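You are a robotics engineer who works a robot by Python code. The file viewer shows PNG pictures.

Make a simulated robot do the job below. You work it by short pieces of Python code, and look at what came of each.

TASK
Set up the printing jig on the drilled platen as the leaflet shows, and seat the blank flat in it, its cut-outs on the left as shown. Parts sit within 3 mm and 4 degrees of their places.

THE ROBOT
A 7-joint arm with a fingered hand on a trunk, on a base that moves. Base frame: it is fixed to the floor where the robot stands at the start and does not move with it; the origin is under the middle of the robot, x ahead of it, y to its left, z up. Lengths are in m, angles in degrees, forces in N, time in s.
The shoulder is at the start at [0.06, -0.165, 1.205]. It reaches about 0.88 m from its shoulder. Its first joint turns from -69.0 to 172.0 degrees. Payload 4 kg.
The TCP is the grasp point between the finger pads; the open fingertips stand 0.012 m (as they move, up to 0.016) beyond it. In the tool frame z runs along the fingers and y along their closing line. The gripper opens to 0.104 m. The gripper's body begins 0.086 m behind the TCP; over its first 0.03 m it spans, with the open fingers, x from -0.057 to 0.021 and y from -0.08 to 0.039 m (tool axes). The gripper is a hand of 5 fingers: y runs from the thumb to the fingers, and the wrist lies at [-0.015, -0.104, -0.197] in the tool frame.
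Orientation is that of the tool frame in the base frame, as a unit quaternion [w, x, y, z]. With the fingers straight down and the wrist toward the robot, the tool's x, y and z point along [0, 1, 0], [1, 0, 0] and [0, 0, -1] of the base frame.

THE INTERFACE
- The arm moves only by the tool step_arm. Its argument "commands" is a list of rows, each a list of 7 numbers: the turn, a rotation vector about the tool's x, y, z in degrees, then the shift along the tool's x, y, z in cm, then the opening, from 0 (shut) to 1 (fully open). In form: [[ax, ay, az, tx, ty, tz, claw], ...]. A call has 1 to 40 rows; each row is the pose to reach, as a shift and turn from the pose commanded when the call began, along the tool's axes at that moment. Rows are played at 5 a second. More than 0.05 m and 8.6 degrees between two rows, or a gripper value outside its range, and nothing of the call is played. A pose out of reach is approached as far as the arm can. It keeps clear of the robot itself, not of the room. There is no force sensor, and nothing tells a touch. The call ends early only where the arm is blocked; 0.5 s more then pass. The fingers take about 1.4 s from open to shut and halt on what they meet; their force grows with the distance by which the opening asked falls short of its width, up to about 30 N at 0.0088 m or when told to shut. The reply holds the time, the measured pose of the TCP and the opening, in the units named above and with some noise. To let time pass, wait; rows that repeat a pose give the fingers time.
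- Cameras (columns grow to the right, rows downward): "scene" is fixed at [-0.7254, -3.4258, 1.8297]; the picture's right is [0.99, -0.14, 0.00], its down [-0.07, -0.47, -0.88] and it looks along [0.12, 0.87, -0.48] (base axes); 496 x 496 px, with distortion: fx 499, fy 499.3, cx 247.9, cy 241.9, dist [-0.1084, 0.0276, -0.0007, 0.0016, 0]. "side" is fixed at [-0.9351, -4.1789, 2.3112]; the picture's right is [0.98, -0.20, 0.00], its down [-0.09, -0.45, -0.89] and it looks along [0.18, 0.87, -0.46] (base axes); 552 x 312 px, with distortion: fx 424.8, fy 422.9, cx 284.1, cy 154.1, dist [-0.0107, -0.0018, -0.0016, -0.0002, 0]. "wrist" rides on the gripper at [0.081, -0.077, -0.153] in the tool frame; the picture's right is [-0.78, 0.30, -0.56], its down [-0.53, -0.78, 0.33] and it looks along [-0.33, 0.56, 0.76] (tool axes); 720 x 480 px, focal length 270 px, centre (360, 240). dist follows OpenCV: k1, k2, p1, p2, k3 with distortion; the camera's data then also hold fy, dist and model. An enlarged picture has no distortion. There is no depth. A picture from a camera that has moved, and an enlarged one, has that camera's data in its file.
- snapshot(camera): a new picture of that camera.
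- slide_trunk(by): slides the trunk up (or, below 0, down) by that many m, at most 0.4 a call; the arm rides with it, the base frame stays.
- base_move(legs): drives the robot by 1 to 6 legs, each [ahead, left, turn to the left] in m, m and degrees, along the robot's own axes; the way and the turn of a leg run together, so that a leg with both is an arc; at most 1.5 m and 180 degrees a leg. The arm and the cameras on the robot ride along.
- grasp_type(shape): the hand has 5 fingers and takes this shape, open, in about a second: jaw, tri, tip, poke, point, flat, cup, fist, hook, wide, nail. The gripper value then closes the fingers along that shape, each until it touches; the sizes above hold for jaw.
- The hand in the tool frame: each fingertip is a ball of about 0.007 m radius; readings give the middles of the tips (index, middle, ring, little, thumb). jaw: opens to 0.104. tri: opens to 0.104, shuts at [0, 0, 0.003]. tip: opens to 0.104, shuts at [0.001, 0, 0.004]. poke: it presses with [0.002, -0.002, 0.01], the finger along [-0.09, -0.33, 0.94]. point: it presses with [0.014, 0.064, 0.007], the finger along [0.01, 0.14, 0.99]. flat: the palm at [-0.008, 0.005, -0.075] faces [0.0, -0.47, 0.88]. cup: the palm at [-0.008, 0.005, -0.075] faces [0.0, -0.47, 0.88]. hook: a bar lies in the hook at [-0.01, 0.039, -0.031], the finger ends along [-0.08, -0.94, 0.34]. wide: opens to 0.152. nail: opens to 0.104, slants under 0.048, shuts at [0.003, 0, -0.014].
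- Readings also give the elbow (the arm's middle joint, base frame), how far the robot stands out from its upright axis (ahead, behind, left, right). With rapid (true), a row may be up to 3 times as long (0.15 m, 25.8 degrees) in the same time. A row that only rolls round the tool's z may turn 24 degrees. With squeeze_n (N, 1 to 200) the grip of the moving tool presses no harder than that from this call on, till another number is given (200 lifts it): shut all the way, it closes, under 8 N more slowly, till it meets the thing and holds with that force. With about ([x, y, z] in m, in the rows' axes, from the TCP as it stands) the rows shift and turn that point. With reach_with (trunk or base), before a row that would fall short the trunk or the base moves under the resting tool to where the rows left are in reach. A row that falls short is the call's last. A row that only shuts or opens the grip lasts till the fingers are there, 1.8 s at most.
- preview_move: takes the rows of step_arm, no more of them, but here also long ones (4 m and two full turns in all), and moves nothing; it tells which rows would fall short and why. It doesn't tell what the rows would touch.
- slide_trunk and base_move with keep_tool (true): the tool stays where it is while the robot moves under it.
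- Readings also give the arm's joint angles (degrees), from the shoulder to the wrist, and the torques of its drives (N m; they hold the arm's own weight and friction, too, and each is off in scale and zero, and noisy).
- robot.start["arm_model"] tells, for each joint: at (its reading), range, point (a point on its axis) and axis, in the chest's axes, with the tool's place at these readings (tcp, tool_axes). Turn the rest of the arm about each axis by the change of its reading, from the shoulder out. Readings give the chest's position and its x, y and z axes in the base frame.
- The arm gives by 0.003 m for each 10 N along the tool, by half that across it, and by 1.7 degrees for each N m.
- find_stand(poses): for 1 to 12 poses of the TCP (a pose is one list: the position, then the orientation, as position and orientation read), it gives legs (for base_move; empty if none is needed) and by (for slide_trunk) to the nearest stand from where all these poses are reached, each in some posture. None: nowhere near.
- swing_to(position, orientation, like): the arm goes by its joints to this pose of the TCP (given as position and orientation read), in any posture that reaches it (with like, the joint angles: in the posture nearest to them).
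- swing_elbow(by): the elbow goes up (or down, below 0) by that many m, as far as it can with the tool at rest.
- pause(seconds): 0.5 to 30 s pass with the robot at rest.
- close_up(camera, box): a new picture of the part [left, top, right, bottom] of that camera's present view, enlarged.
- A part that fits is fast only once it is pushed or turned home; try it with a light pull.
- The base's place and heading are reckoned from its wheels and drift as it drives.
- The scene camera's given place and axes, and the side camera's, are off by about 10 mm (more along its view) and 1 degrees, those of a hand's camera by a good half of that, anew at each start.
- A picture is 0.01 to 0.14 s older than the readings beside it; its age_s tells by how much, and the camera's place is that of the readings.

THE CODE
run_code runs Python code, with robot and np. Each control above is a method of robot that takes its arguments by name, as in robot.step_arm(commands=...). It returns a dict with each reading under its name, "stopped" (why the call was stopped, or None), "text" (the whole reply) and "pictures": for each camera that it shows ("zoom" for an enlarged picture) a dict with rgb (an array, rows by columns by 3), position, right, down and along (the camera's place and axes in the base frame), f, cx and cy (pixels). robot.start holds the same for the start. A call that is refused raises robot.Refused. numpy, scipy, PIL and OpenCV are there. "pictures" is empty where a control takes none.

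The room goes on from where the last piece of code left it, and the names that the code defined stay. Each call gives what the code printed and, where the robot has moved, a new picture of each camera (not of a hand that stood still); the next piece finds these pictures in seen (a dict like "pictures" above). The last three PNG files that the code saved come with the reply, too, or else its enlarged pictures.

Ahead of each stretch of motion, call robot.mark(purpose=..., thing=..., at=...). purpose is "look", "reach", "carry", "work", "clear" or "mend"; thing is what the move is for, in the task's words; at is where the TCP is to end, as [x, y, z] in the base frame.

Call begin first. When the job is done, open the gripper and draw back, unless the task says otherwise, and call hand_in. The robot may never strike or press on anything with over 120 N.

Request:
begin()

```text
The code runs in /workdir/runs/start0.
clock: 0.0
position: [0.3356, 0.168, 1.2804]
orientation: [-0.001, 0.707, 0.707, -0.001]
gripper_width: 0.1039
shape: jaw
fingertips: [[0.0057, 0.0585, 0.0036], [-0.0106, 0.0589, 0.0039], [-0.0278, 0.0592, 0.0003], [-0.0431, 0.0568, -0.0193], [-0.0002, -0.0593, 0.0019]]
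joint angles: [128.0, 0.1, -70.9, 100.7, -85.4, 108.6, -78.5]
joint torques: [10.5, 3.83, 5.35, -3.55, -0.72, 0.13, 0.02]
elbow: [0.323, -0.1464, 1.4179]
trunk travel left (down, up): [-0.7, 0.21]
robot x, y, heading: [-0.0007, -0.0008, 0.1]
stands out: [0.413, 0.24, 0.24, 0.24]
chest position: [0.0014, -0.0008, 1.2054]
chest axes: [[1.0, 0.0, -0.002], [0.0, 1.0, 0.0005], [0.002, -0.0005, 1.0]]
at 0 s; pictures: scene, wrist, side
```

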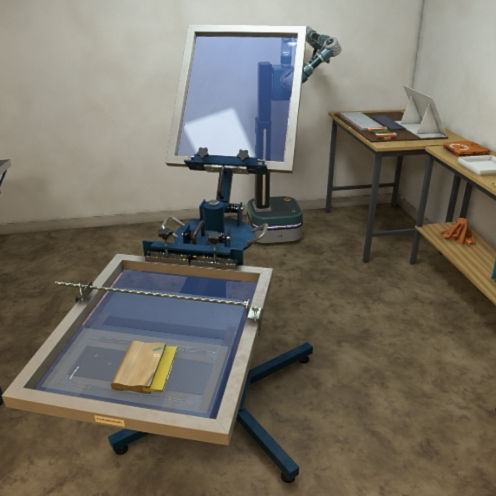

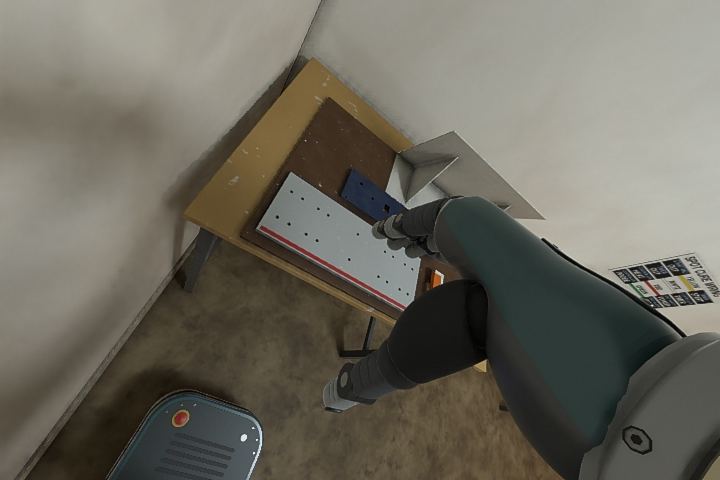

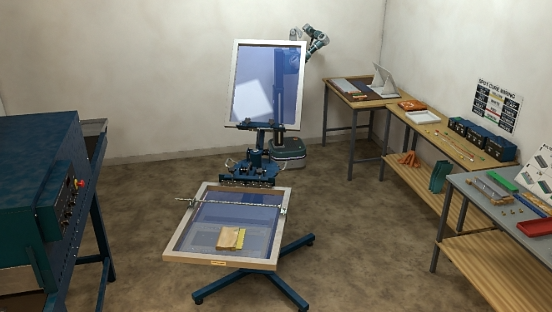

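```python
import numpy as np, json
from PIL import Image
print({k:(v if k!='pictures' else None) for k,v in robot.start.items()})
for k,p in robot.start['pictures'].items():
    print(k,{a:b for a,b in p.items() if a!='rgb'})
def cu(cam,box,name):
    r=robot.close_up(camera=cam,box=box)
    p=r['pictures']['zoom']
    Image.fromarray(p['rgb']).save(name)
    print(name,p['rgb'].shape,{a:b for a,b in p.items() if a!='rgb'})
    return p
z1=cu('scene',[325,70,455,160],'a.png')
z2=cu('side',[320,55,420,115],'b.png')
z3=cu('wrist',[230,110,520,340],'c.png')
```

```text
{'stopped': None, 'text': 'clock: 0.0\nposition: [0.3356, 0.168, 1.2804]\norientation: [-0.001, 0.707, 0.707, -0.001]\ngripper_width: 0.1039\nshape: jaw\nfingertips: [[0.0057, 0.0585, 0.0036], [-0.0106, 0.0589, 0.0039], [-0.0278, 0.0592, 0.0003], [-0.0431, 0.0568, -0.0193], [-0.0002, -0.0593, 0.0019]]\njoint angles: [128.0, 0.1, -70.9, 100.7, -85.4, 108.6, -78.5]\njoint torques: [10.5, 3.83, 5.35, -3.55, -0.72, 0.13, 0.02]\nelbow: [0.323, -0.1464, 1.4179]\ntrunk travel left (down, up): [-0.7, 0.21]\nrobot x, y, heading: [-0.0007, -0.0008, 0.1]\nstands out: [0.413, 0.24, 0.24, 0.24]\nchest position: [0.0014, -0.0008, 1.2054]\nchest axes: [[1.0, 0.0, -0.002], [0.0, 1.0, 0.0005], [0.002, -0.0005, 1.0]]', 'clock': 0.0, 'position': [0.3356, 0.168, 1.2804], 'orientation': [-0.001, 0.707, 0.707, -0.001], 'gripper_width': 0.1039, 'shape': 'jaw', 'fingertips': [[0.0057, 0.0585, 0.0036], [-0.0106, 0.0589, 0.0039], [-0.0278, 0.0592, 0.0003], [-0.0431, 0.0568, -0.0193], [-0.0002, -0.0593, 0.0019]], 'joint angles': [128.0, 0.1, -70.9, 100.7, -85.4, 108.6, -78.5], 'joint torques': [10.5, 3.83, 5.35, -3.55, -0.72, 0.13, 0.02], 'elbow': [0.323, -0.1464, 1.4179], 'trunk travel left (down, up)': [-0.7, 0.21], 'robot x, y, heading':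 [-0.0007, -0.0008, 0.1], 'stands out': [0.413, 0.24, 0.24, 0.24], 'chest position': [0.0014, -0.0008, 1.2054], 'chest axes': [[1.0, 0.0, -0.002], [0.0, 1.0, 0.0005], [0.002, -0.0005, 1.0]], 'pictures': None, 'arm_model': {'at': [127.97, 0.11, -70.88, 100.65, -85.39, 108.59, -78.52], 'range': [[-66.0, 170.0], [-23.0, 147.0], [-147.0, 147.0], [2.0, 144.0], [-164.0, 164.0], [-115.0, 115.0], [-172.0, 172.0]], 'point': [[0.0576, -0.0944, 0.0001], [0.0576, -0.1644, 0.0001], [0.1379, -0.1645, 0.063], [0.3212, -0.146, 0.215], [0.3008, -0.0474, 0.2424], [0.2263, 0.1547, 0.2728], [0.2595, 0.1547, 0.229]], 'axis': [[0.0, -1.0, 0.0005], [0.6168, -0.0004, -0.7871], [0.7871, -0.0015, 0.6168], [-0.5832, -0.3271, 0.7435], [-0.3426, 0.929, 0.1399], [-0.781, -0.1989, -0.592], [0.6041, -0.0003, -0.7969]], 'slides': [False, False, False, False, False, False, False], 'tcp': [0.3313, 0.1697, 0.0759], 'tool_axes': [[0.0003, 1.0, -0.0002], [1.0, -0.0003, 0.0029], [0.0029, -0.0002, -1.0]]}}
scene {'position': array([-0.7254, -3.4258,  1.8297]), 'right': array([ 0.9899, -0.1419,  0.    ]), 'down': array([-0.0679, -0.4737, -0.8781]), 'along': array([ 0.1246,  0.8692, -0.4785]), 'f': 499.0, 'cx': 247.9, 'cy': 241.9, 'fy': 499.3, 'dist': array([-0.1084,  0.0276, -0.0007,  0.0016,  0.    ]), 'model': 'radial', 'age_s': 0.04}
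wrist {'position': array([0.2606, 0.2488, 1.4327]), 'right': array([ 0.2957, -0.7776,  0.555 ]), 'down': array([-0.7774, -0.5335, -0.3331]), 'along': array([ 0.5552, -0.3329, -0.7622]), 'f': 270.2, 'cx': 360.0, 'cy': 240.0, 'age_s': 0.034}
side {'position': array([-0.9351, -4.1789,  2.3112]), 'right': array([ 0.9795, -0.2016,  0.    ]), 'down': array([-0.0924, -0.4488, -0.8889]), 'along': array([ 0.1792,  0.8706, -0.4582]), 'f': 424.8, 'cx': 284.1, 'cy': 154.1, 'fy': 422.9, 'dist': array([-0.0107, -0.0018, -0.0016, -0.0002,  0.    ]), 'model': 'radial', 'age_s': 0.018}
a.png (496, 496, 3) {'position': array([-0.7254, -3.4258,  1.8297]), 'right': array([ 0.9899, -0.1419,  0.    ]), 'down': array([-0.0679, -0.4737, -0.8781]), 'along': array([ 0.1246,  0.8692, -0.4785]), 'f': 1825.6, 'cx': -283.3, 'cy': 721.6, 'age_s': 0.04}
b.png (315, 552, 3) {'position': array([-0.9351, -4.1789,  2.3112]), 'right': array([ 0.9795, -0.2016,  0.    ]), 'down': array([-0.0924, -0.4488, -0.8889]), 'along': array([ 0.1792,  0.8706, -0.4582]), 'f': 2216.1, 'cx': -172.5, 'cy': 519.0, 'age_s': 0.018}
c.png (480, 720, 3) {'position': array([0.2606, 0.2488, 1.4327]), 'right': array([ 0.2957, -0.7776,  0.555 ]), 'down': array([-0.7774, -0.5335, -0.3331]), 'along': array([ 0.5552, -0.3329, -0.7622]), 'f': 563.9, 'cx': 328.7, 'cy': 271.3, 'age_s': 0.034}
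at 0 s; pictures: a.png, b.png, c.png
```

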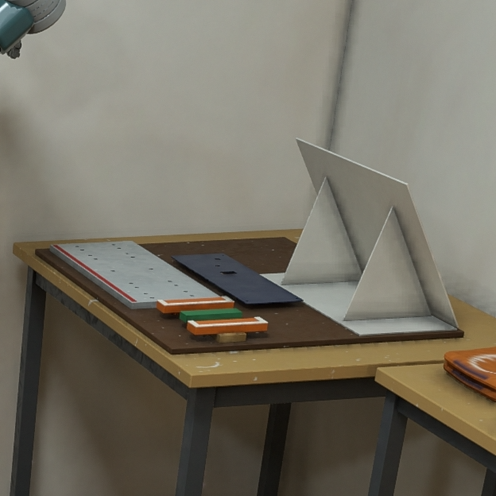

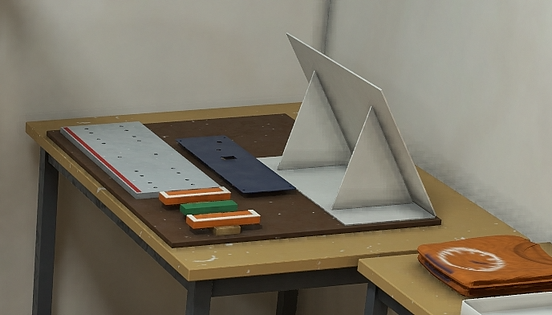

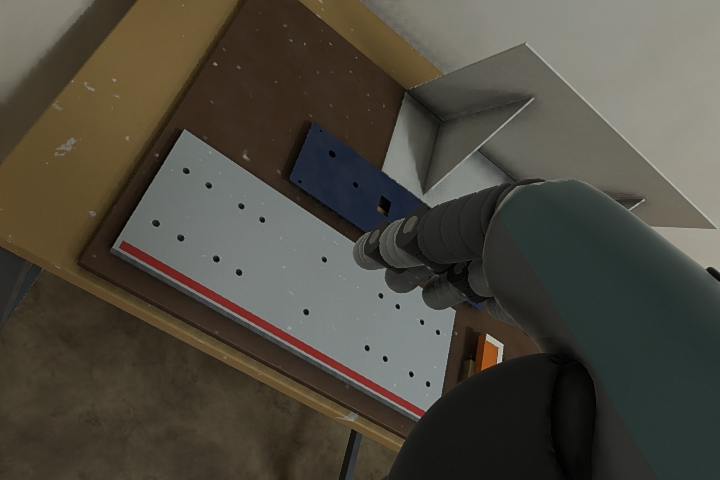

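```python
z4=cu('scene',[335,100,420,150],'a.png')
z5=cu('side',[325,70,410,108],'b.png')
z6=cu('wrist',[250,150,430,320],'c.png')
```

```text
a.png (496, 496, 3) {'position': array([-0.7254, -3.4258,  1.8297]), 'right': array([ 0.9899, -0.1419,  0.    ]), 'down': array([-0.0679, -0.4737, -0.8781]), 'along': array([ 0.1246,  0.8692, -0.4785]), 'f': 2817.1, 'cx': -494.6, 'cy': 916.9, 'age_s': 0.04}
b.png (315, 552, 3) {'position': array([-0.9351, -4.1789,  2.3112]), 'right': array([ 0.9795, -0.2016,  0.    ]), 'down': array([-0.0924, -0.4488, -0.8889]), 'along': array([ 0.1792,  0.8706, -0.4582]), 'f': 2754.7, 'cx': -265.3, 'cy': 580.9, 'age_s': 0.018}
c.png (480, 720, 3) {'position': array([0.2606, 0.2488, 1.4327]), 'right': array([ 0.2957, -0.7776,  0.555 ]), 'down': array([-0.7774, -0.5335, -0.3331]), 'along': array([ 0.5552, -0.3329, -0.7622]), 'f': 762.9, 'cx': 416.5, 'cy': 254.1, 'age_s': 0.034}
at 0 s; pictures: a.png, b.png, c.png
```

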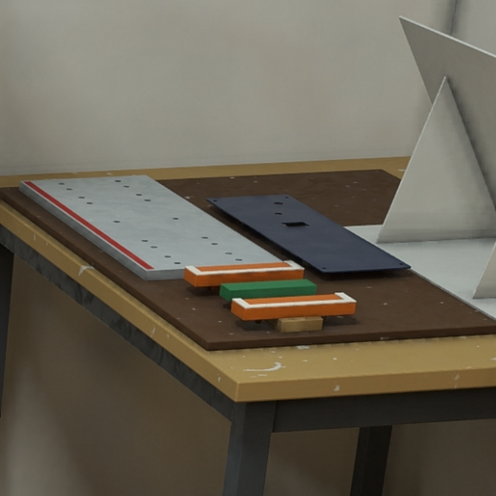

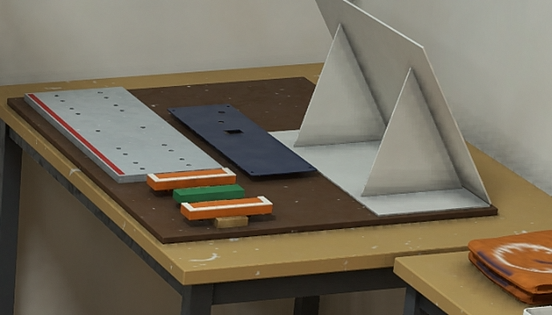

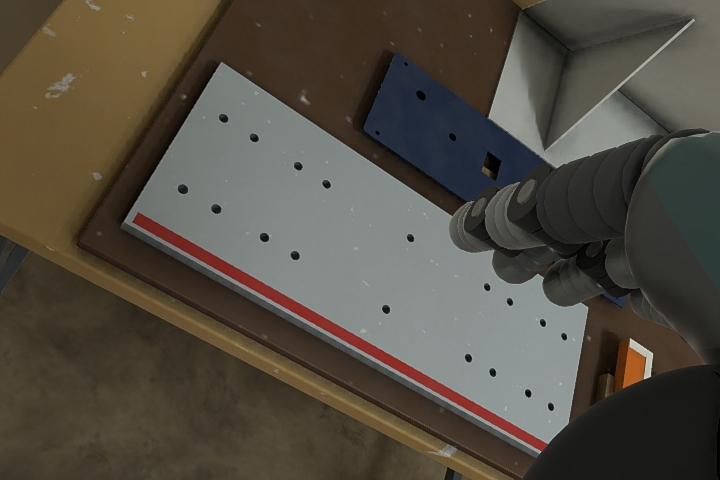

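```python
from scipy.spatial.transform import Rotation as Rot
def ray(p,u,v):
    d=np.array(p['along'])+(u-p['cx'])/p['f']*np.array(p['right'])+(v-p['cy'])/p.get('fy',p['f'])*np.array(p['down'])
    return np.array(p['position']),d/np.linalg.norm(d)
def tri(*obs):
    A=np.zeros((3,3));b=np.zeros(3);rs=[]
    for p,u,v in obs:
        o,d=ray(p,u,v);M=np.eye(3)-np.outer(d,d);A+=M;b+=M@o;rs.append((o,M))
    x=np.linalg.solve(A,b)
    return x.round(4),[round(float(np.linalg.norm(M@(x-o))),4) for o,M in rs]
def onz(p,u,v,z):
    o,d=ray(p,u,v);return o+d*(z-o[2])/d[2]
def proj(p,X):
    d=np.array(X)-np.array(p['position']);z=d@np.array(p['along'])
    return np.array([p['cx']+p['f']*(d@np.array(p['right']))/z,p['cy']+p.get('fy',p['f'])*(d@np.array(p['down']))/z])
print('platen far left',tri((z6,220,62),(z4,146,175)),tri((z6,220,62),(z5,123,87)))
print('platen near left',tri((z6,123,222),(z4,20,182)),tri((z6,123,222),(z5,25,94)))
print('blank far left',tri((z6,397,52),(z4,285,194)),tri((z6,397,52),(z5,227,104)))
print('blank near left',tri((z6,363,131),(z4,207,199)),tri((z6,363,131),(z5,167,108)))
print('leaf top left',tri((z3,527,43),(z1,297,140)),tri((z3,527,43),(z2,287,34)))
print('leaf top right',tri((z3,716,228),(z1,407,183)),tri((z3,716,228),(z2,381,90)))
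print('leaf bottom left',tri((z3,408,90),(z1,283,274)))
print('table near left', tri((robot.start['pictures']['wrist'],184,215),(z1,13,243)))
```

```text
platen far left (array([0.6899, 0.2515, 0.8914]), [0.012, 0.012]) (array([0.6832, 0.2513, 0.8881]), [0.0193, 0.0193])
platen near left (array([0.5142, 0.2449, 0.888 ]), [0.0136, 0.0136]) (array([0.5077, 0.2455, 0.885 ]), [0.0208, 0.0208])
blank far left (array([0.832 , 0.1179, 0.8952]), [0.0117, 0.0117]) (array([0.8225, 0.1182, 0.8925]), [0.02, 0.02])
blank near left (array([0.7231, 0.113 , 0.8924]), [0.011, 0.011]) (array([0.7137, 0.1138, 0.8912]), [0.0188, 0.0188])
leaf top left (array([ 0.8946, -0.0068,  1.1412]), [0.0093, 0.0093]) (array([ 0.8837, -0.0048,  1.1388]), [0.016, 0.016])
leaf top right (array([ 0.9136, -0.4128,  1.1428]), [0.0057, 0.0057]) (array([ 0.9061, -0.4107,  1.1361]), [0.0148, 0.0148])
leaf bottom left (array([0.9453, 0.0227, 0.9062]), [0.0495, 0.0495])
table near left (array([0.4727, 0.3669, 0.8629]), [0.0137, 0.0137])
at 0 s; pictures: none, as the robot has not moved
```

```python
z7=cu('scene',[290,60,496,270],'a.png')
z8=cu('side',[290,40,520,200],'b.png')
z9=cu('wrist',[150,0,600,300],'c.png')
```

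```text
a.png (496, 496, 3) {'position': array([-0.7254, -3.4258,  1.8297]), 'right': array([ 0.9899, -0.1419,  0.    ]), 'down': array([-0.0679, -0.4737, -0.8781]), 'along': array([ 0.1246,  0.8692, -0.4785]), 'f': 1137.0, 'cx': -93.4, 'cy': 430.0, 'age_s': 0.04}
b.png (315, 552, 3) {'position': array([-0.9351, -4.1789,  2.3112]), 'right': array([ 0.9795, -0.2016,  0.    ]), 'down': array([-0.0924, -0.4488, -0.8889]), 'along': array([ 0.1792,  0.8706, -0.4582]), 'f': 828.3, 'cx': 39.1, 'cy': 223.8, 'age_s': 0.018}
c.png (480, 720, 3) {'position': array([0.2606, 0.2488, 1.4327]), 'right': array([ 0.2957, -0.7776,  0.555 ]), 'down': array([-0.7774, -0.5335, -0.3331]), 'along': array([ 0.5552, -0.3329, -0.7622]), 'f': 432.3, 'cx': 336.0, 'cy': 384.0, 'age_s': 0.034}
at 0 s; pictures: a.png, b.png, c.png
```

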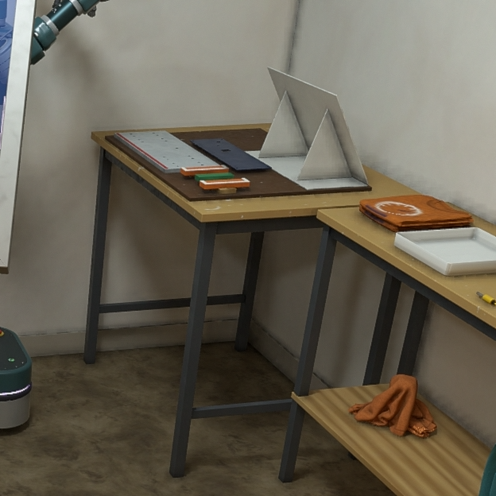

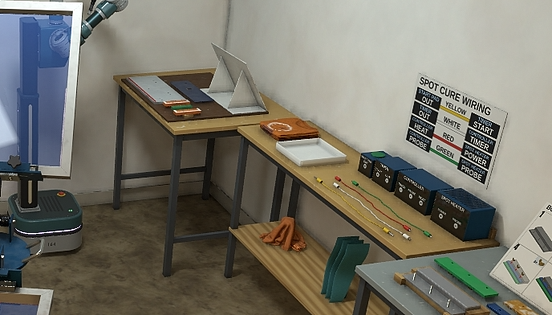

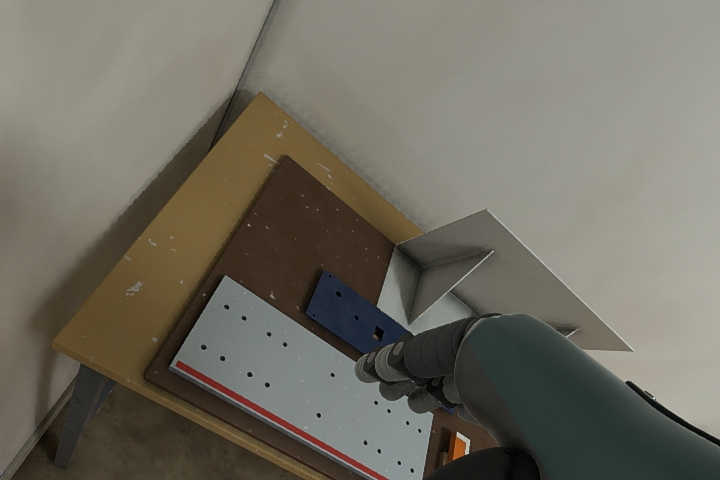

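```python
z10=cu('side',[470,135,552,250],'a.png')
W=robot.start['pictures']['wrist']
for z in (0.85,0.86,0.87):
    print(z,'table near-left',onz(z9,53,343,z).round(3),'far-left',onz(z9,260,92,z).round(3),'far edge',onz(z9,420,232,z).round(3))
    print('  mat', onz(z9,145,375,z+.01).round(3), onz(z9,285,156,z+.01).round(3),'stand corner',onz(z9,396,245,z+.01).round(3))
print('leg foot',onz(z9,62,467,0).round(3),'wall foot',onz(W,30,475,0).round(3),onz(W,190,255,0).round(3))
print('scene: wall foot', onz(z7,250,345,0).round(3),onz(z7,300,392,0).round(3),onz(z7,40,357,0).round(3),'leg',onz(z7,90,363,0).round(3),onz(z7,241,350,0).round(3),onz(z7,177,476,0).round(3))
# room corner line from the wrist camera
for uv in [(277,0),(237,85),(212,145)]:
    o,d=ray(z9,*uv); print(d/np.hypot(d[0],d[1]))
for z in (0.86,):
    print([onz(z7,*uv,z).round(3) for uv in [(91,132),(201,209),(410,190),(372,188),(185,197)]])
```

```text
a.png (315, 552, 3) {'position': array([-0.9351, -4.1789,  2.3112]), 'right': array([ 0.9795, -0.2016,  0.    ]), 'down': array([-0.0924, -0.4488, -0.8889]), 'along': array([ 0.1792,  0.8706, -0.4582]), 'f': 1148.7, 'cx': -225.9, 'cy': 51.5, 'age_s': 0.018}
0.85 table near-left [0.492 0.37  0.85 ] far-left [1.205 0.399 0.85 ] far edge [ 1.222 -0.073  0.85 ]
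  mat [0.513 0.261 0.86 ] [1.078 0.284 0.86 ] stand corner [ 1.099 -0.018  0.86 ]
0.86 table near-left [0.489 0.368 0.86 ] far-left [1.188 0.397 0.86 ] far edge [ 1.205 -0.067  0.86 ]
  mat [0.508 0.261 0.87 ] [1.064 0.284 0.87 ] stand corner [ 1.084 -0.013  0.87 ]
0.87 table near-left [0.485 0.365 0.87 ] far-left [1.172 0.394 0.87 ] far edge [ 1.189 -0.062  0.87 ]
  mat [0.504 0.261 0.88 ] [1.049 0.283 0.88 ] stand corner [ 1.07  -0.009  0.88 ]
leg foot [0.526 0.319 0.   ] wall foot [-0.139  0.375  0.   ] [0.674 0.409 0.   ]
scene: wall foot [1.174 0.393 0.   ] [ 1.187 -0.02   0.   ] [0.337 0.401 0.   ] leg [0.511 0.322 0.   ] [ 1.121  0.354 -0.   ] [ 0.546 -0.52   0.   ]
[ 0.97962496  0.20083559 -0.44053785]
[ 0.97886702  0.20449783 -0.62915   ]
[ 0.97950763  0.20140707 -0.80221323]
[array([0.457, 0.363, 0.86 ]), array([ 0.516, -0.513,  0.86 ]), array([ 1.184, -0.428,  0.86 ]), array([ 1.084, -0.393,  0.86 ]), array([ 0.512, -0.4  ,  0.86 ])]
at 0 s; pictures: a.png
```

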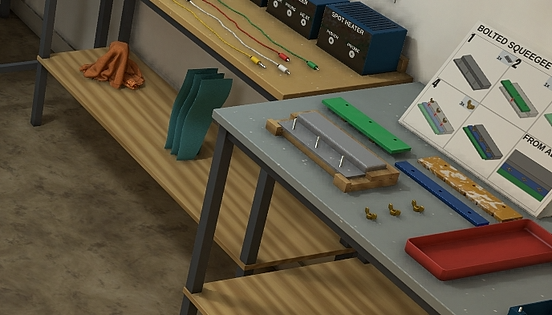

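```python
z11=cu('scene',[215,20,365,255],'a.png')
z12=cu('side',[250,15,350,180],'b.png')
AM=robot.start['arm_model']
Q0=np.array(AM['at']);PT=np.array(AM['point']);AX=np.array(AM['axis']);AX/=np.linalg.norm(AX,axis=1)[:,None]
RNG=np.array(AM['range'])
R0=np.array(AM['tool_axes']).T; R0=Rot.from_matrix(R0).as_matrix(); T0=np.array(AM['tcp'])
def fk(q):
    R=np.eye(3);t=np.zeros(3);pts=[]
    for i in range(7):
        pts.append(R@PT[i]+t)
        Ri=Rot.from_rotvec(AX[i]*np.radians(q[i]-Q0[i])).as_matrix()
        t=R@(PT[i]-Ri@PT[i])+t;R=R@Ri
    return R@T0+t,R@R0,np.array(pts)
from scipy.optimize import least_squares
def ik(p,R,chest,q0=None,w=0.02):
    q0=Q0 if q0 is None else np.array(q0)
    q0=np.clip(q0,RNG[:,0]+.1,RNG[:,1]-.1)
    def f(q):
        a,B,_=fk(q)
        return np.r_[(a+chest-p)*1000,Rot.from_matrix(B@R.T).as_rotvec()*300,w*(q-q0)*0.2]
    s=least_squares(f,q0,bounds=(RNG[:,0],RNG[:,1]))
    return s.x,np.linalg.norm(s.fun[:6])
def quat(R):
    x,y,z,w=Rot.from_matrix(R).as_quat();return [float(w),float(x),float(y),float(z)]
def mat(q): return Rot.from_quat([q[1],q[2],q[3],q[0]]).as_matrix()
RD=np.array([[0,1,0],[1,0,0],[0,0,-1.]]).T
def Rz(a): return Rot.from_euler('z',a,degrees=True).as_matrix()
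def Rx(a): return Rot.from_euler('x',a,degrees=True).as_matrix()
def Ry(a): return Rot.from_euler('y',a,degrees=True).as_matrix()
Rs=mat(robot.start['orientation']);ps=np.array(robot.start['position'])
CAMP=Rs.T@(W['position']-ps);CAMR=Rs.T@np.array([W['right'],W['down'],W['along']]).T
print(CAMP,CAMR)
for uv in [(262,200),(270,200),(250,210),(303,210)]:
    o,d=ray(robot.start['pictures']['scene'],*uv); print(uv,(o+d*(0-o[1])/d[1]).round(3))
```

```text
a.png (496, 496, 3) {'position': array([-0.7254, -3.4258,  1.8297]), 'right': array([ 0.9899, -0.1419,  0.    ]), 'down': array([-0.0679, -0.4737, -0.8781]), 'along': array([ 0.1246,  0.8692, -0.4785]), 'f': 1028.8, 'cx': 159.1, 'cy': 468.8, 'age_s': 0.04}
b.png (315, 552, 3) {'position': array([-0.9351, -4.1789,  2.3112]), 'right': array([ 0.9795, -0.2016,  0.    ]), 'down': array([-0.0924, -0.4488, -0.8889]), 'along': array([ 0.1792,  0.8706, -0.4582]), 'f': 805.8, 'cx': 245.7, 'cy': 264.9, 'age_s': 0.018}
[ 0.0808     -0.07543053 -0.15208723] [[-0.7776     -0.5335     -0.3329    ]
 [ 0.29412881 -0.7764546   0.55735393]
 [-0.55583427  0.33529781  0.76062637]]
(262, 200) [-0.126  0.     0.297]
(270, 200) [-0.065  0.     0.293]
(250, 210) [-0.218  0.     0.22 ]
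(303, 210) [0.198 0.    0.192]
at 0 s; pictures: a.png, b.png
```

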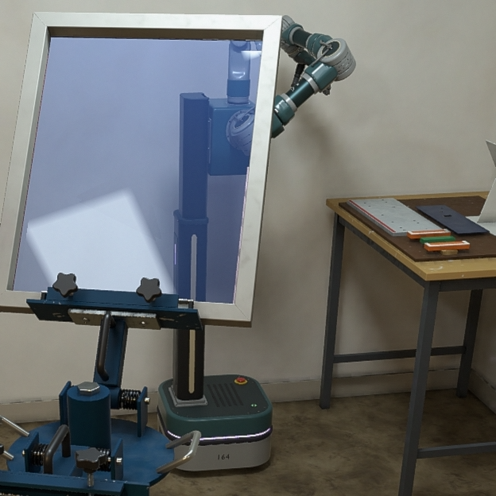

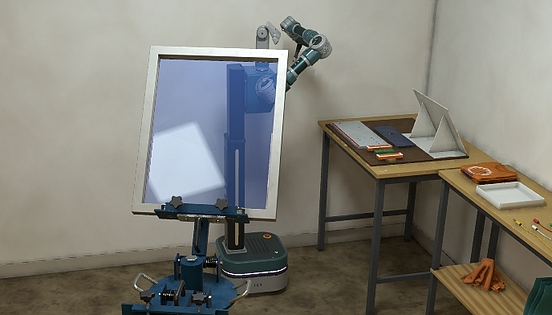

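```python
import cv2
handpoly=np.array([(368,222),(400,205),(450,192),(490,195),(560,240),(720,325),(720,480),(560,480),(490,375),(420,392),(330,418),(318,385),(380,335),(410,295),(400,258),(370,240)],np.int32)
def wcam(p,R):
    C=R@CAMR
    return dict(position=p+R@CAMP,right=C[:,0],down=C[:,1],along=C[:,2],f=270.2,cx=360.,cy=240.)
LC=np.array([[0.905,-0.01,1.135],[0.915,-0.415,1.135],[1.075,-0.41,0.875],[1.065,-0.01,0.875]])
LG=np.array([(1-a)*((1-b)*LC[0]+b*LC[1])+a*((1-b)*LC[3]+b*LC[2]) for a in (0,.5,1) for b in (0,.25,.5,.75,1)])
nl=np.cross(LC[1]-LC[0],LC[3]-LC[0]);nl/=np.linalg.norm(nl);nl*=np.sign(nl[0])
def evalview(cam,R):
    p=cam-R@CAMP;c=wcam(p,R)
    uv=np.array([proj(c,X) for X in LG])
    inside=min(uv[:,0].min(),720-uv[:,0].max(),uv[:,1].min(),480-uv[:,1].max())
    occ=max(cv2.pointPolygonTest(handpoly,(float(u),float(v)),True) for u,v in uv)
    d=cam-LG;L=np.linalg.norm(d,axis=1);res=1.62*(d@nl)/L/L
    return p,round(inside),round(-occ),res.min().round(2),res.mean().round(2)
for cam in [(1.02,-0.05,1.38),(1.02,-0.15,1.38),(1.0,-0.1,1.40)]:
  for yaw in (-60,-90):
    for ty in (0,15):
      for tx in (0,20):
        R=Ry(ty)@Rx(tx)@Rz(yaw)@RD
        p,ins,occ,r1,r2=evalview(np.array(cam),R)
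        q,e=ik(p,R,np.array([0.25,0,1.205+0.15]),[90,10,-70,50,-20,80,0])
        print(cam,yaw,ty,tx,p.round(2),ins,occ,r1,r2,q.round(),round(e))
```

```text
(1.02, -0.05, 1.38) -60 0 0 [ 0.99 -0.16  1.23] -88 -57 0.94 2.28 [ 110.    9. -128.   45.  -89.   81.  -88.] 0
(1.02, -0.05, 1.38) -60 0 20 [ 0.99 -0.1   1.2 ] 39 -56 0.94 2.28 [ 105.   13. -117.   46.  -83.   75.  -85.] 0
(1.02, -0.05, 1.38) -60 15 0 [ 0.95 -0.16  1.24] 17 -24 0.94 2.28 [ 108.    5. -126.   34.  -83.   95. -103.] 0
(1.02, -0.05, 1.38) -60 15 20 [ 0.94 -0.1   1.22] 117 -28 0.94 2.28 [ 105.   10. -115.   38.  -76.   92.  -94.] 0
(1.02, -0.05, 1.38) -90 0 0 [ 0.94 -0.13  1.23] 7 18 0.94 2.28 [ 108.    1. -128.   38.  -82.  101.  -63.] 0
(1.02, -0.05, 1.38) -90 0 20 [ 0.94 -0.07  1.21] 56 16 0.94 2.28 [ 106.    6. -117.   40.  -75.   95.  -61.] 0
(1.02, -0.05, 1.38) -90 15 0 [ 0.9  -0.13  1.25] -35 64 0.94 2.28 [ 106.   -4. -129.   24.  -80.  115.  -80.] 0
(1.02, -0.05, 1.38) -90 15 20 [ 0.9  -0.07  1.24] 19 56 0.94 2.28 [ 104.   -1. -117.   24.  -71.  112.  -72.] 0
(1.02, -0.15, 1.38) -60 0 0 [ 0.99 -0.26  1.23] -422 -19 1.11 2.49 [ 111.   19. -129.   48.  -92.   77.  -94.] 0
(1.02, -0.15, 1.38) -60 0 20 [ 0.99 -0.2   1.2 ] -73 -56 1.11 2.49 [ 106.   23. -116.   49.  -85.   74.  -93.] 0
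(1.02, -0.15, 1.38) -60 15 0 [ 0.95 -0.26  1.24] -209 -3 1.11 2.49 [ 109.   16. -127.   38.  -85.   91. -108.] 0
(1.02, -0.15, 1.38) -60 15 20 [ 0.94 -0.2   1.22] 29 -30 1.11 2.49 [ 106.   20. -115.   40.  -79.   90. -101.] 0
(1.02, -0.15, 1.38) -90 0 0 [ 0.94 -0.23  1.23] -225 17 1.11 2.49 [ 110.   14. -129.   47.  -86.   96.  -67.] 0
(1.02, -0.15, 1.38) -90 0 20 [ 0.94 -0.17  1.21] 8 15 1.11 2.49 [ 107.   18. -117.   47.  -79.   93.  -66.] 0
(1.02, -0.15, 1.38) -90 15 0 [ 0.9  -0.23  1.25] -190 66 1.11 2.49 [ 109.   10. -130.   36.  -82.  110.  -82.] 0
(1.02, -0.15, 1.38) -90 15 20 [ 0.9  -0.17  1.24] 37 57 1.11 2.49 [ 106.   13. -117.   35.  -74.  110.  -76.] 0
(1.0, -0.1, 1.4) -60 0 0 [ 0.97 -0.21  1.25] -147 -25 0.93 2.17 [ 114.   18. -127.   55.  -92.   82.  -87.] 0
(1.0, -0.1, 1.4) -60 0 20 [ 0.97 -0.15  1.22] 26 -57 0.93 2.17 [ 109.   22. -115.   56.  -86.   77.  -84.] 0
(1.0, -0.1, 1.4) -60 15 0 [ 0.93 -0.21  1.26] -22 -16 0.93 2.17 [ 113.   15. -125.   47.  -85.   95. -101.] 0
(1.0, -0.1, 1.4) -60 15 20 [ 0.92 -0.15  1.24] 107 -9 0.93 2.17 [ 109.   20. -113.   49.  -79.   93.  -93.] 0
(1.0, -0.1, 1.4) -90 0 0 [ 0.92 -0.18  1.25] -69 21 0.93 2.17 [ 113.   12. -127.   52.  -84.  101.  -61.] 0
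(1.0, -0.1, 1.4) -90 0 20 [ 0.92 -0.12  1.23] 80 10 0.93 2.17 [ 110.   16. -115.   53.  -78.   96.  -59.] 0
(1.0, -0.1, 1.4) -90 15 0 [ 0.88 -0.18  1.27] -117 79 0.93 2.17 [ 113.    8. -126.   43.  -81.  114.  -74.] 0
(1.0, -0.1, 1.4) -90 15 20 [ 0.88 -0.12  1.26] 32 74 0.93 2.17 [ 109.   12. -113.   42.  -73.  112.  -67.] 0
at 0 s; pictures: none, as the robot has not moved
```

```python
RL=Ry(7)@Rx(20)@Rz(-90)@RD
PL,*rest=evalview(np.array([1.02,-0.10,1.39]),RL);print(PL,rest)
poses=[('look',PL,RL)]
for yaw in (-90,90):
    for nm,p in [('pick',(0.62,-0.40,0.89)),('L',(0.6,0.2,0.9)),('R',(0.6,-0.17,0.9))]:
        poses.append((nm+str(yaw),np.array(p),Rz(yaw)@RD))
poses+= [('blank',np.array([0.78,-0.07,0.89]),RD),('blankset',np.array([0.6,0.02,0.9]),RD)]
for bx,by,tz in [(0.24,0,0.15),(0.24,-0.04,0.15),(0.24,0,0.05)]:
    print(bx,by,tz)
    for nm,p,R in poses:
        ch=np.array([bx,by,1.205+tz])
        q,e=ik(p,R,ch,[95,30,-90,70,-60,60,-40 if '-90' in nm or nm=='look' else -100],w=0.3)
        print('  ',nm,q.round(),round(e,1),(fk(q)[2][3]+ch).round(2))
print(robot.find_stand(poses=[list(map(float,p))+quat(R) for nm,p,R in poses]))
```

```text
[ 0.91924121 -0.11886462  1.2323906 ] [74, 20, np.float64(1.02), np.float64(2.35)]
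0.24 0 0.15
   look [ 105.    8. -113.   32.  -78.  104.  -71.] 0.3 [ 0.63 -0.19  1.43]
   pick-90 [  80.   64. -129.  106. -135.   78.  -26.] 0.1 [ 0.45 -0.46  1.31]
   L-90 [  53.  -23.  -97.   57. -126.  115.   -5.] 7.0 [ 0.54 -0.01  1.17]
   R-90 [  83.   27. -134.  113. -114.   88.    6.] 0.1 [ 0.6  -0.31  1.31]
   pick90 [  68.   53. -147.   42. -164.  -73. -151.] 86.2 [ 0.49 -0.43  1.26]
   L90 [  77.    4. -122.   93. -117.   22. -165.] 0.1 [ 0.63 -0.17  1.27]
   R90 [  89.   53. -147.  114. -142.    3. -172.] 57.3 [ 0.51 -0.43  1.33]
   blank [  70.   34. -111.   96. -156.   56.  -85.] 0.2 [ 0.57 -0.34  1.25]
   blankset [  69.   21. -123.  120. -164.   85.  -59.] 0.2 [ 0.6  -0.27  1.23]
0.24 -0.04 0.15
   look [ 104.    2. -112.   27.  -78.  106.  -70.] 0.4 [ 0.63 -0.2   1.43]
   pick-90 [  81.   59. -131.  109. -132.   81.  -20.] 0.1 [ 0.48 -0.49  1.31]
   L-90 [  51.  -23.  -93.   58. -131.  115.   -6.] 37.7 [ 0.53 -0.05  1.16]
   R-90 [  84.   20. -133.  110. -109.   87.    9.] 0.1 [ 0.62 -0.31  1.31]
   pick90 [  74.   58. -147.   63. -164.  -56. -155.] 93.1 [ 0.48 -0.49  1.29]
   L90 [  77.   -2. -122.   87. -114.   22. -165.] 0.1 [ 0.63 -0.17  1.27]
   R90 [  90.   47. -147.  114. -136.    4. -172.] 39.0 [ 0.54 -0.45  1.34]
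   blank [  72.   28. -113.   94. -154.   58.  -82.] 0.2 [ 0.59 -0.35  1.25]
   blankset [  71.   12. -124.  115. -159.   86.  -55.] 0.2 [ 0.61 -0.26  1.23]
0.24 0 0.05
   look [ 109.   -3. -113.    9.  -81.  114.  -86.] 5.9 [ 0.62 -0.13  1.36]
   pick-90 [  87.   75. -119.  118. -131.   91.  -37.] 0.1 [ 0.4  -0.49  1.24]
   L-90 [  74.  -23. -103.   69.  -99.  115.    5.] 3.9 [ 0.59 -0.01  1.17]
   R-90 [  97.   31. -131.  125. -104.   93.    5.] 0.1 [ 0.6  -0.33  1.28]
   pick90 [  61.   43. -147.    2. -164. -109. -137.] 125.1 [ 0.51 -0.39  1.12]
   L90 [  86.    9. -114.  104. -109.   31. -166.] 0.1 [ 0.64 -0.2   1.23]
   R90 [ 104.   56. -147.  130. -132.   18. -172.] 87.1 [ 0.49 -0.44  1.29]
   blank [  82.   39. -111.  108. -145.   63.  -89.] 0.1 [ 0.57 -0.36  1.21]
   blankset [  82.   22. -118.  132. -150.   91.  -59.] 0.2 [ 0.62 -0.27  1.2 ]
{'stopped': None, 'text': 'legs: [[0.375, 0.0, 0.0], [0.0, 0.0, 15.0]]\nby: 0.1', 'legs': [[0.375, 0.0, 0.0], [0.0, 0.0, 15.0]], 'by': 0.1, 'pictures': {}}
at 0 s; pictures: scene, wrist, side
```

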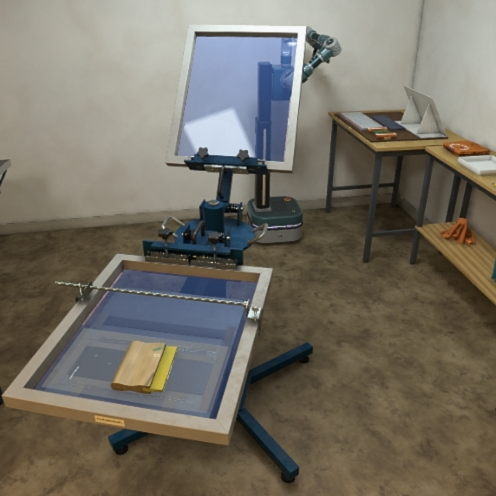

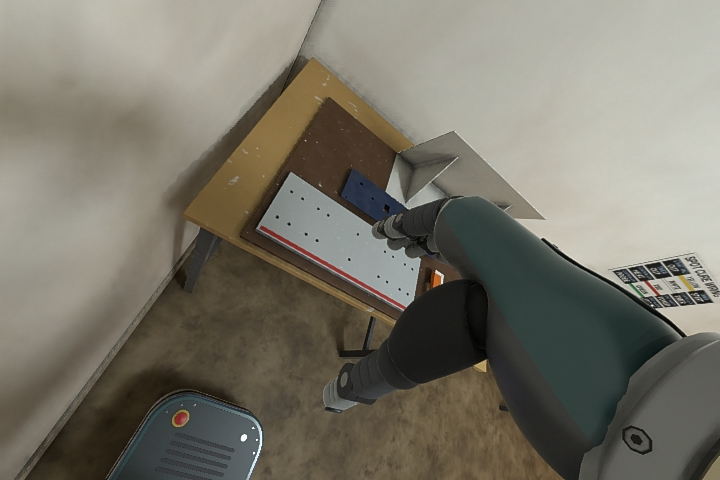

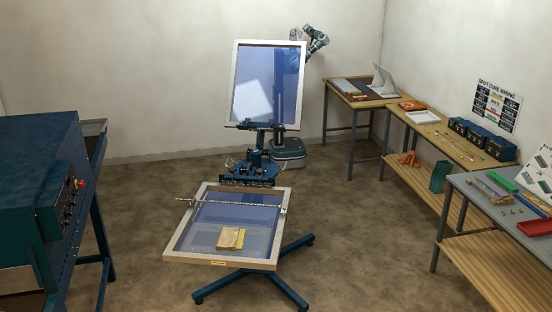

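```python
H6=[(223,118),(254,138),(298,166),(326,184),(410,238),(487,287),(510,302),(543,323),(563,337)]
H6n=[(183,189),(216,209),(264,237),(295,256),(386,309),(468,358),(492,372),(528,393),(551,407)]
for a,b in zip(H6,H6n): print(onz(z6,*a,0.88).round(3),onz(z6,*b,0.88).round(3))
poses=[('look',PL,RL)]
for nm,p in [('pick',(0.60,-0.38,0.89)),('L',(0.6,0.2,0.9)),('Lup',(0.6,0.2,0.97)),('R',(0.6,-0.17,0.9))]:
    poses.append((nm,np.array(p),Rz(-90)@RD))
poses+= [('blank',np.array([0.78,-0.07,0.89]),RD),('blankset',np.array([0.6,0.02,0.9]),RD)]
for bx,by,hd,tz in [(0.25,0.04,0,0.12),(0.25,0.03,10,0.12),(0.23,0.03,15,0.12),(0.26,0.02,15,0.08)]:
    print(bx,by,hd,tz)
    for nm,p,R in poses:
        ch=np.array([bx,by,1.205+tz]);B=Rz(hd)
        q,e=ik(B.T@(p-ch),B.T@R,np.zeros(3),[95,30,-110,70,-90,80,-40],w=0.3)
        print('  ',nm,q.round(),round(e,1),(B@fk(q)[2][3]+ch).round(2))
```

```text
[0.666 0.222 0.88 ] [0.585 0.219 0.88 ]
[0.667 0.191 0.88 ] [0.586 0.188 0.88 ]
[0.669 0.146 0.88 ] [0.588 0.143 0.88 ]
[0.671 0.116 0.88 ] [0.589 0.112 0.88 ]
[0.675 0.02  0.88 ] [0.594 0.016 0.88 ]
[ 0.679 -0.077  0.88 ] [ 0.597 -0.08   0.88 ]
[ 0.68  -0.108  0.88 ] [ 0.599 -0.11   0.88 ]
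[ 0.682 -0.154  0.88 ] [ 0.601 -0.156  0.88 ]
[ 0.682 -0.183  0.88 ] [ 0.602 -0.187  0.88 ]
0.25 0.04 0 0.12
   look [ 107.   14. -107.   38.  -84.  108.  -72.] 0.2 [ 0.63 -0.19  1.42]
   pick [  85.   73. -132.  114. -137.   80.  -30.] 0.1 [ 0.42 -0.45  1.3 ]
   L [  77.  -22. -120.   71.  -89.   99.    7.] 0.1 [0.61 0.02 1.25]
   Lup [  87.  -21. -116.   79.  -81.  101.   10.] 0.1 [0.62 0.02 1.3 ]
   R [  84.   39. -130.  120. -119.   93.    2.] 0.1 [ 0.58 -0.33  1.28]
   blank [  88.   35. -133.  104. -154.   49.  -71.] 0.1 [ 0.59 -0.31  1.3 ]
   blankset [  85.   18. -139.  129. -160.   81.  -44.] 0.1 [ 0.63 -0.22  1.28]
0.25 0.03 10 0.12
   look [ 110.   31. -109.   52.  -83.  108.  -64.] 0.1 [ 0.64 -0.23  1.42]
   pick [  79.   86. -128.  117. -140.   80.  -28.] 0.1 [ 0.43 -0.45  1.31]
   L [  79.  -13. -120.   76.  -87.   98.   12.] 0.1 [0.63 0.03 1.25]
   Lup [  89.  -12. -117.   84.  -79.  100.   14.] 0.1 [0.64 0.02 1.31]
   R [  82.   49. -131.  125. -120.   94.    6.] 0.1 [ 0.6  -0.33  1.28]
   blank [  89.   46. -134.  109. -158.   52.  -68.] 0.1 [ 0.62 -0.31  1.31]
   blankset [  85.   25. -141.  132. -161.   85.  -38.] 0.1 [ 0.66 -0.2   1.28]
0.23 0.03 15 0.12
   look [ 110.   35. -110.   49.  -85.  109.  -67.] 0.1 [ 0.64 -0.22  1.42]
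   pick [  78.   91. -127.  116. -139.   78.  -29.] 0.1 [ 0.43 -0.44  1.31]
   L [  80.   -7. -120.   77.  -86.   97.   12.] 0.1 [0.63 0.03 1.26]
   Lup [  89.   -6. -117.   84.  -79.   99.   13.] 0.1 [0.64 0.02 1.31]
   R [  83.   55. -131.  124. -120.   92.    5.] 0.1 [ 0.59 -0.32  1.29]
   blank [  89.   52. -134.  108. -157.   51.  -69.] 0.1 [ 0.61 -0.31  1.31]
   blankset [  86.   31. -141.  132. -162.   84.  -39.] 0.1 [ 0.66 -0.2   1.29]
0.26 0.02 15 0.08
   look [ 115.   38. -109.   57.  -83.  113.  -61.] 0.1 [ 0.66 -0.24  1.4 ]
   pick [  76.   99. -121.  126. -140.   85.  -31.] 0.1 [ 0.41 -0.46  1.28]
   L [  85.   -9. -118.   83.  -81.   98.   17.] 0.1 [0.66 0.03 1.25]
   Lup [  95.   -8. -115.   89.  -72.   99.   18.] 0.1 [0.66 0.03 1.31]
   R [  86.   57. -130.  133. -117.   98.   10.] 0.1 [ 0.62 -0.34  1.26]
   blank [  94.   55. -134.  118. -155.   58.  -70.] 0.1 [ 0.63 -0.33  1.28]
   blankset [  89.   28. -140.  140. -156.   91.  -35.] 0.1 [ 0.69 -0.19  1.26]
at 0 s; pictures: none, as the robot has not moved
```

```python
import pickle
from scipy.spatial.transform import Slerp
ST=dict(p=np.array(robot.start['position']),R=mat(robot.start['orientation']),g=1.0)
LOG=[];VIEWS={}
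def show(r):
    print({k:r.get(k) for k in ('stopped','clock','position','orientation','gripper_width','joint angles','joint torques','elbow','robot x, y, heading','chest position')})
def sync(r):
    ST['p']=np.array(r['position']);ST['R']=mat(r['orientation'])
def plan(wps,v=0.04,w=7.0,ease=True,blend=0):
    # wps: list of (p,R,g); returns list of poses at 5 Hz
    P=[ST['p']]+[np.array(a[0],float) for a in wps];RR=[ST['R']]+[a[1] for a in wps];G=[ST['g']]+[a[2] for a in wps]
    seg=[max(np.linalg.norm(P[i+1]-P[i])/(wps[i][3] if len(wps[i])>3 else v),np.degrees(Rot.from_matrix(RR[i].T@RR[i+1]).magnitude())/w,1e-3) for i in range(len(wps))]
    S=np.r_[0,np.cumsum(seg)];T=S[-1]
    if ease and T>1.5:
        n=int(np.ceil(T))+2;wt=np.ones(n);wt[0]=wt[-1]=0.35;wt[1]=min(wt[1],0.75);wt[-2]=min(wt[-2],0.75)
        s=np.cumsum(wt)/wt.sum()*T
    else:
        n=max(1,int(np.ceil(T-1e-6)));s=np.arange(1,n+1)/n*T
    sl=Slerp(S,Rot.from_matrix(np.array(RR)));s=np.clip(s,0,T)
    pos=np.array([np.interp(s,S,np.array(P)[:,k]) for k in range(3)]).T
    for _ in range(blend):
        e=np.vstack([P[0],pos]);pos[:-1]=0.25*e[:-2]+0.5*e[1:-1]+0.25*e[2:]
    return [(pos[i],sl(s[i]).as_matrix(),float(np.interp(s[i],S,G))) for i in range(len(s))]
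def rows(path):
    out=[]
    for p,R,g in path:
        a=np.degrees(Rot.from_matrix(ST['R'].T@R).as_rotvec());t=ST['R'].T@(p-ST['p'])*100
        out.append([float(x) for x in np.r_[a,t,np.clip(g,0,1)]])
    return out
def play(path,**kw):
    r=robot.step_arm(commands=rows(path),**kw)
    ST['p'],ST['R'],ST['g']=np.array(path[-1][0]),path[-1][1],path[-1][2]
    LOG.append(r);show(r)
    print('err mm',((np.array(r['position'])-ST['p'])*1000).round(1),'deg',np.degrees(Rot.from_matrix(mat(r['orientation'])@ST['R'].T).as_rotvec()).round(2))
    if r['stopped']: print(r['text'])
    return r
def prev(path):
    print(robot.preview_move(commands=rows(path))['text'])
R1=Rx(10)@Rz(-70)@RD;P1=np.array([0.50,0.0,1.16])
path=plan([(P1,R1,1.0)]);print(len(path));prev(path)
c=wcam(P1,R1);print([proj(c,X).round() for X in [(0.6,0.22,.88),(0.6,-0.2,.88),(0.6,-0.4,.88),(0.8,-0.1,.88)]])
```

```text
13
every row is in reach
fingertips at the last pose, as now bent (base frame): [[0.525, -0.05, 1.148], [0.51, -0.057, 1.146], [0.494, -0.063, 1.149], [0.479, -0.07, 1.167], [0.48, 0.056, 1.168]]
[array([ 68., 379.]), array([327., 190.]), array([388., 145.]), array([204., 124.])]
at 0 s; pictures: scene, wrist, side
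```

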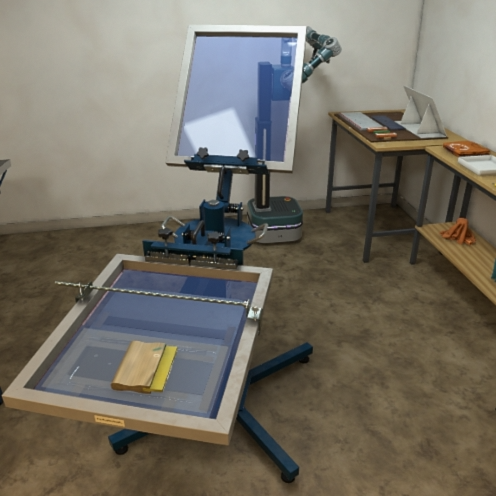

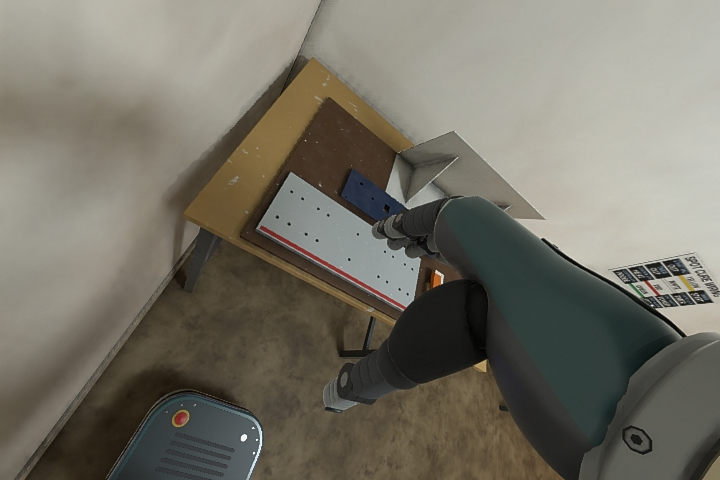

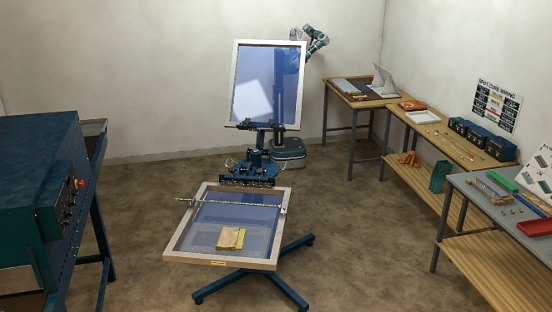

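```python
robot.mark(purpose='look',thing='leaflet',at=[0.66,0.07,1.25])
r=robot.slide_trunk(by=0.12,keep_tool=True);show(r);sync(r)
R1=Rz(-10)@Rx(10)@Rz(-75)@RD;P1=np.array([0.44,-0.03,1.25])
r=play(plan([(P1,R1,1.0)]))
r=robot.base_move(legs=[[0.22,0.0,10.0]]);show(r);sync(r)
print(r['text'])
```

```text
{'stopped': None, 'clock': 2.4, 'position': [0.3367, 0.1685, 1.2791], 'orientation': [-0.001, 0.707, 0.707, -0.001], 'gripper_width': 0.1039, 'joint angles': [118.7, -0.8, -80.8, 114.5, -93.8, 101.9, -65.8], 'joint torques': [11.68, 3.07, 6.06, -3.15, -0.61, 0.38, -0.06], 'elbow': [0.3569, -0.1391, 1.4918], 'robot x, y, heading': [-0.0007, -0.0008, 0.1], 'chest position': [0.0023, -0.0005, 1.3257]}
{'stopped': None, 'clock': 5.8, 'position': [0.4396, -0.0306, 1.2515], 'orientation': [-0.084, 0.995, 0.043, 0.02], 'gripper_width': 0.1039, 'joint angles': [129.2, 19.8, -109.7, 107.4, -66.4, 101.9, -17.0], 'joint torques': [12.52, 0.85, 5.09, -3.52, -0.21, 0.5, -0.02], 'elbow': [0.3183, -0.261, 1.5268], 'robot x, y, heading': [-0.0007, -0.0008, 0.1], 'chest position': [0.0038, -0.0018, 1.3251]}
err mm [-0.4 -0.6  1.5] deg [-0.12 -0.13 -0.06]
{'stopped': None, 'clock': 8.2, 'position': [0.6613, 0.0634, 1.2492], 'orientation': [-0.086, 0.988, 0.127, 0.012], 'gripper_width': 0.1039, 'joint angles': [129.1, 19.8, -109.7, 107.1, -66.4, 101.9, -17.2], 'joint torques': [13.39, 0.45, 5.54, -2.89, -0.12, 0.54, 0.05], 'elbow': [0.5812, -0.1835, 1.5237], 'robot x, y, heading': [0.2201, 0.0182, 9.6], 'chest position': [0.2264, 0.0177, 1.3243]}
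clock: 8.2
position: [0.6613, 0.0634, 1.2492]
orientation: [-0.086, 0.988, 0.127, 0.012]
gripper_width: 0.1039
shape: jaw
fingertips: [[0.0057, 0.0585, 0.0036], [-0.0106, 0.0589, 0.0039], [-0.0278, 0.0592, 0.0003], [-0.0431, 0.0568, -0.0193], [-0.0002, -0.0593, 0.0019]]
joint angles: [129.1, 19.8, -109.7, 107.1, -66.4, 101.9, -17.2]
joint torques: [13.39, 0.45, 5.54, -2.89, -0.12, 0.54, 0.05]
elbow: [0.5812, -0.1835, 1.5237]
trunk travel left (down, up): [-0.82, 0.09]
robot x, y, heading: [0.2201, 0.0182, 9.6]
stands out: [0.466, 0.24, 0.24, 0.332]
chest position: [0.2264, 0.0177, 1.3243]
chest axes: [[0.9855, 0.1694, -0.003], [-0.1694, 0.9855, 0.0015], [0.0032, -0.001, 1.0]]
at 8 s; pictures: scene, wrist, side
```

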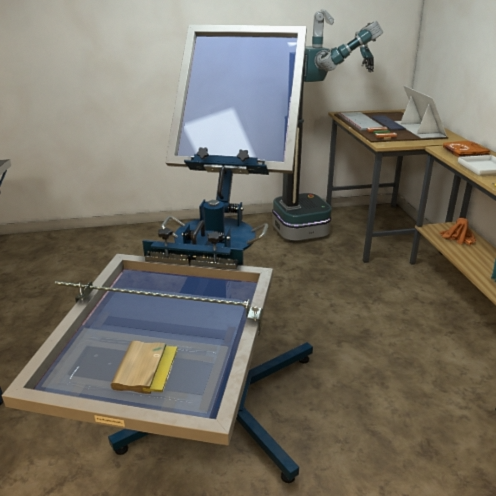

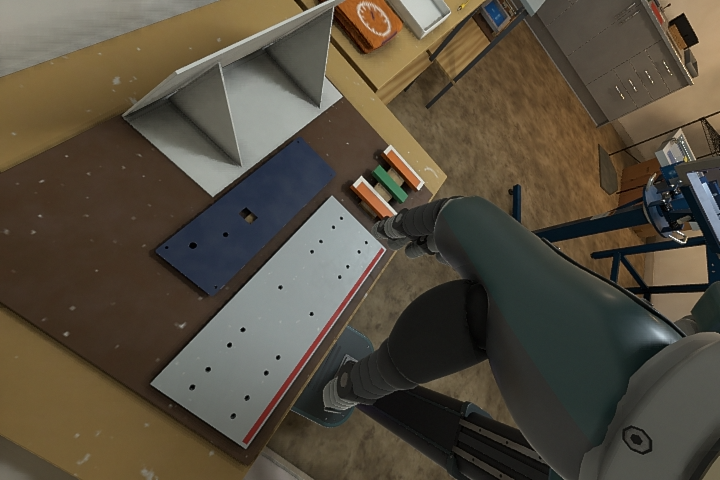

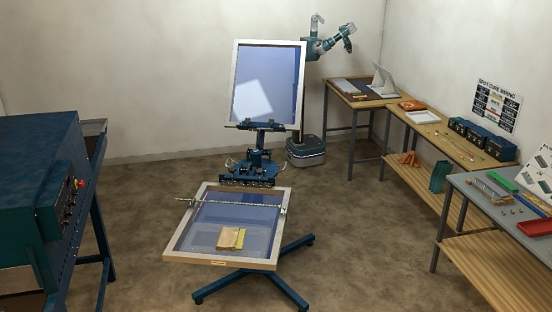

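```python
def zoom(box,name=None,cam='wrist'):
    r=robot.close_up(camera=cam,box=[float(b) for b in box]);p=r['pictures']['zoom']
    if name: Image.fromarray(p['rgb']).save(name)
    return p,r
p,r=zoom([330,130,450,230],'a.png');A1=p
print({k:v for k,v in r.items() if k not in('pictures',)})
print({a:b for a,b in p.items() if a!='rgb'})
A2,_=zoom([140,125,350,305],'b.png')
A3,_=zoom([140,185,400,455],'c.png')
A0=seen['wrist'];print({a:b for a,b in A0.items() if a!='rgb'})
print('leaf top left',tri((A0,175,72),(z3,527,43)),'bottom left',tri((A0,122,116),(z3,408,90)))
print('platen corners',tri((A0,151,384),(z6,220,62)),tri((A0,245,448),(z6,123,222)))
print('blank corners',tri((A0,154,251),(z6,397,52)),tri((A0,210,296),(z6,363,131)))
```

```text
{'stopped': None, 'text': '4.80 times; it has an f, cx and cy of its own', '4.80 times; it has an f, cx and cy of its own': ''}
{'position': array([0.7202, 0.1296, 1.4161]), 'right': array([-0.6774, -0.5715,  0.4632]), 'down': array([-0.7131,  0.6648, -0.2227]), 'along': array([-0.1807, -0.4811, -0.8579]), 'f': 1296.9, 'cx': 216.0, 'cy': 528.0, 'age_s': 0.025}
{'position': array([0.7202, 0.1296, 1.4161]), 'right': array([-0.6774, -0.5715,  0.4632]), 'down': array([-0.7131,  0.6648, -0.2227]), 'along': array([-0.1807, -0.4811, -0.8579]), 'f': 270.2, 'cx': 360.0, 'cy': 240.0, 'age_s': 0.025}
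leaf top left (array([ 0.9111, -0.0074,  1.1433]), [0.0044, 0.0044]) bottom left (array([ 1.0538, -0.0011,  0.8925]), [0.0035, 0.0035])
platen corners (array([0.7053, 0.2516, 0.8923]), [0.0017, 0.0017]) (array([0.5298, 0.2449, 0.8885]), [0.0026, 0.0026])
blank corners (array([0.85  , 0.1183, 0.8955]), [0.0037, 0.0037]) (array([0.7405, 0.1136, 0.8904]), [0.0044, 0.0044])
at 8 s; pictures: a.png, b.png, c.png
```

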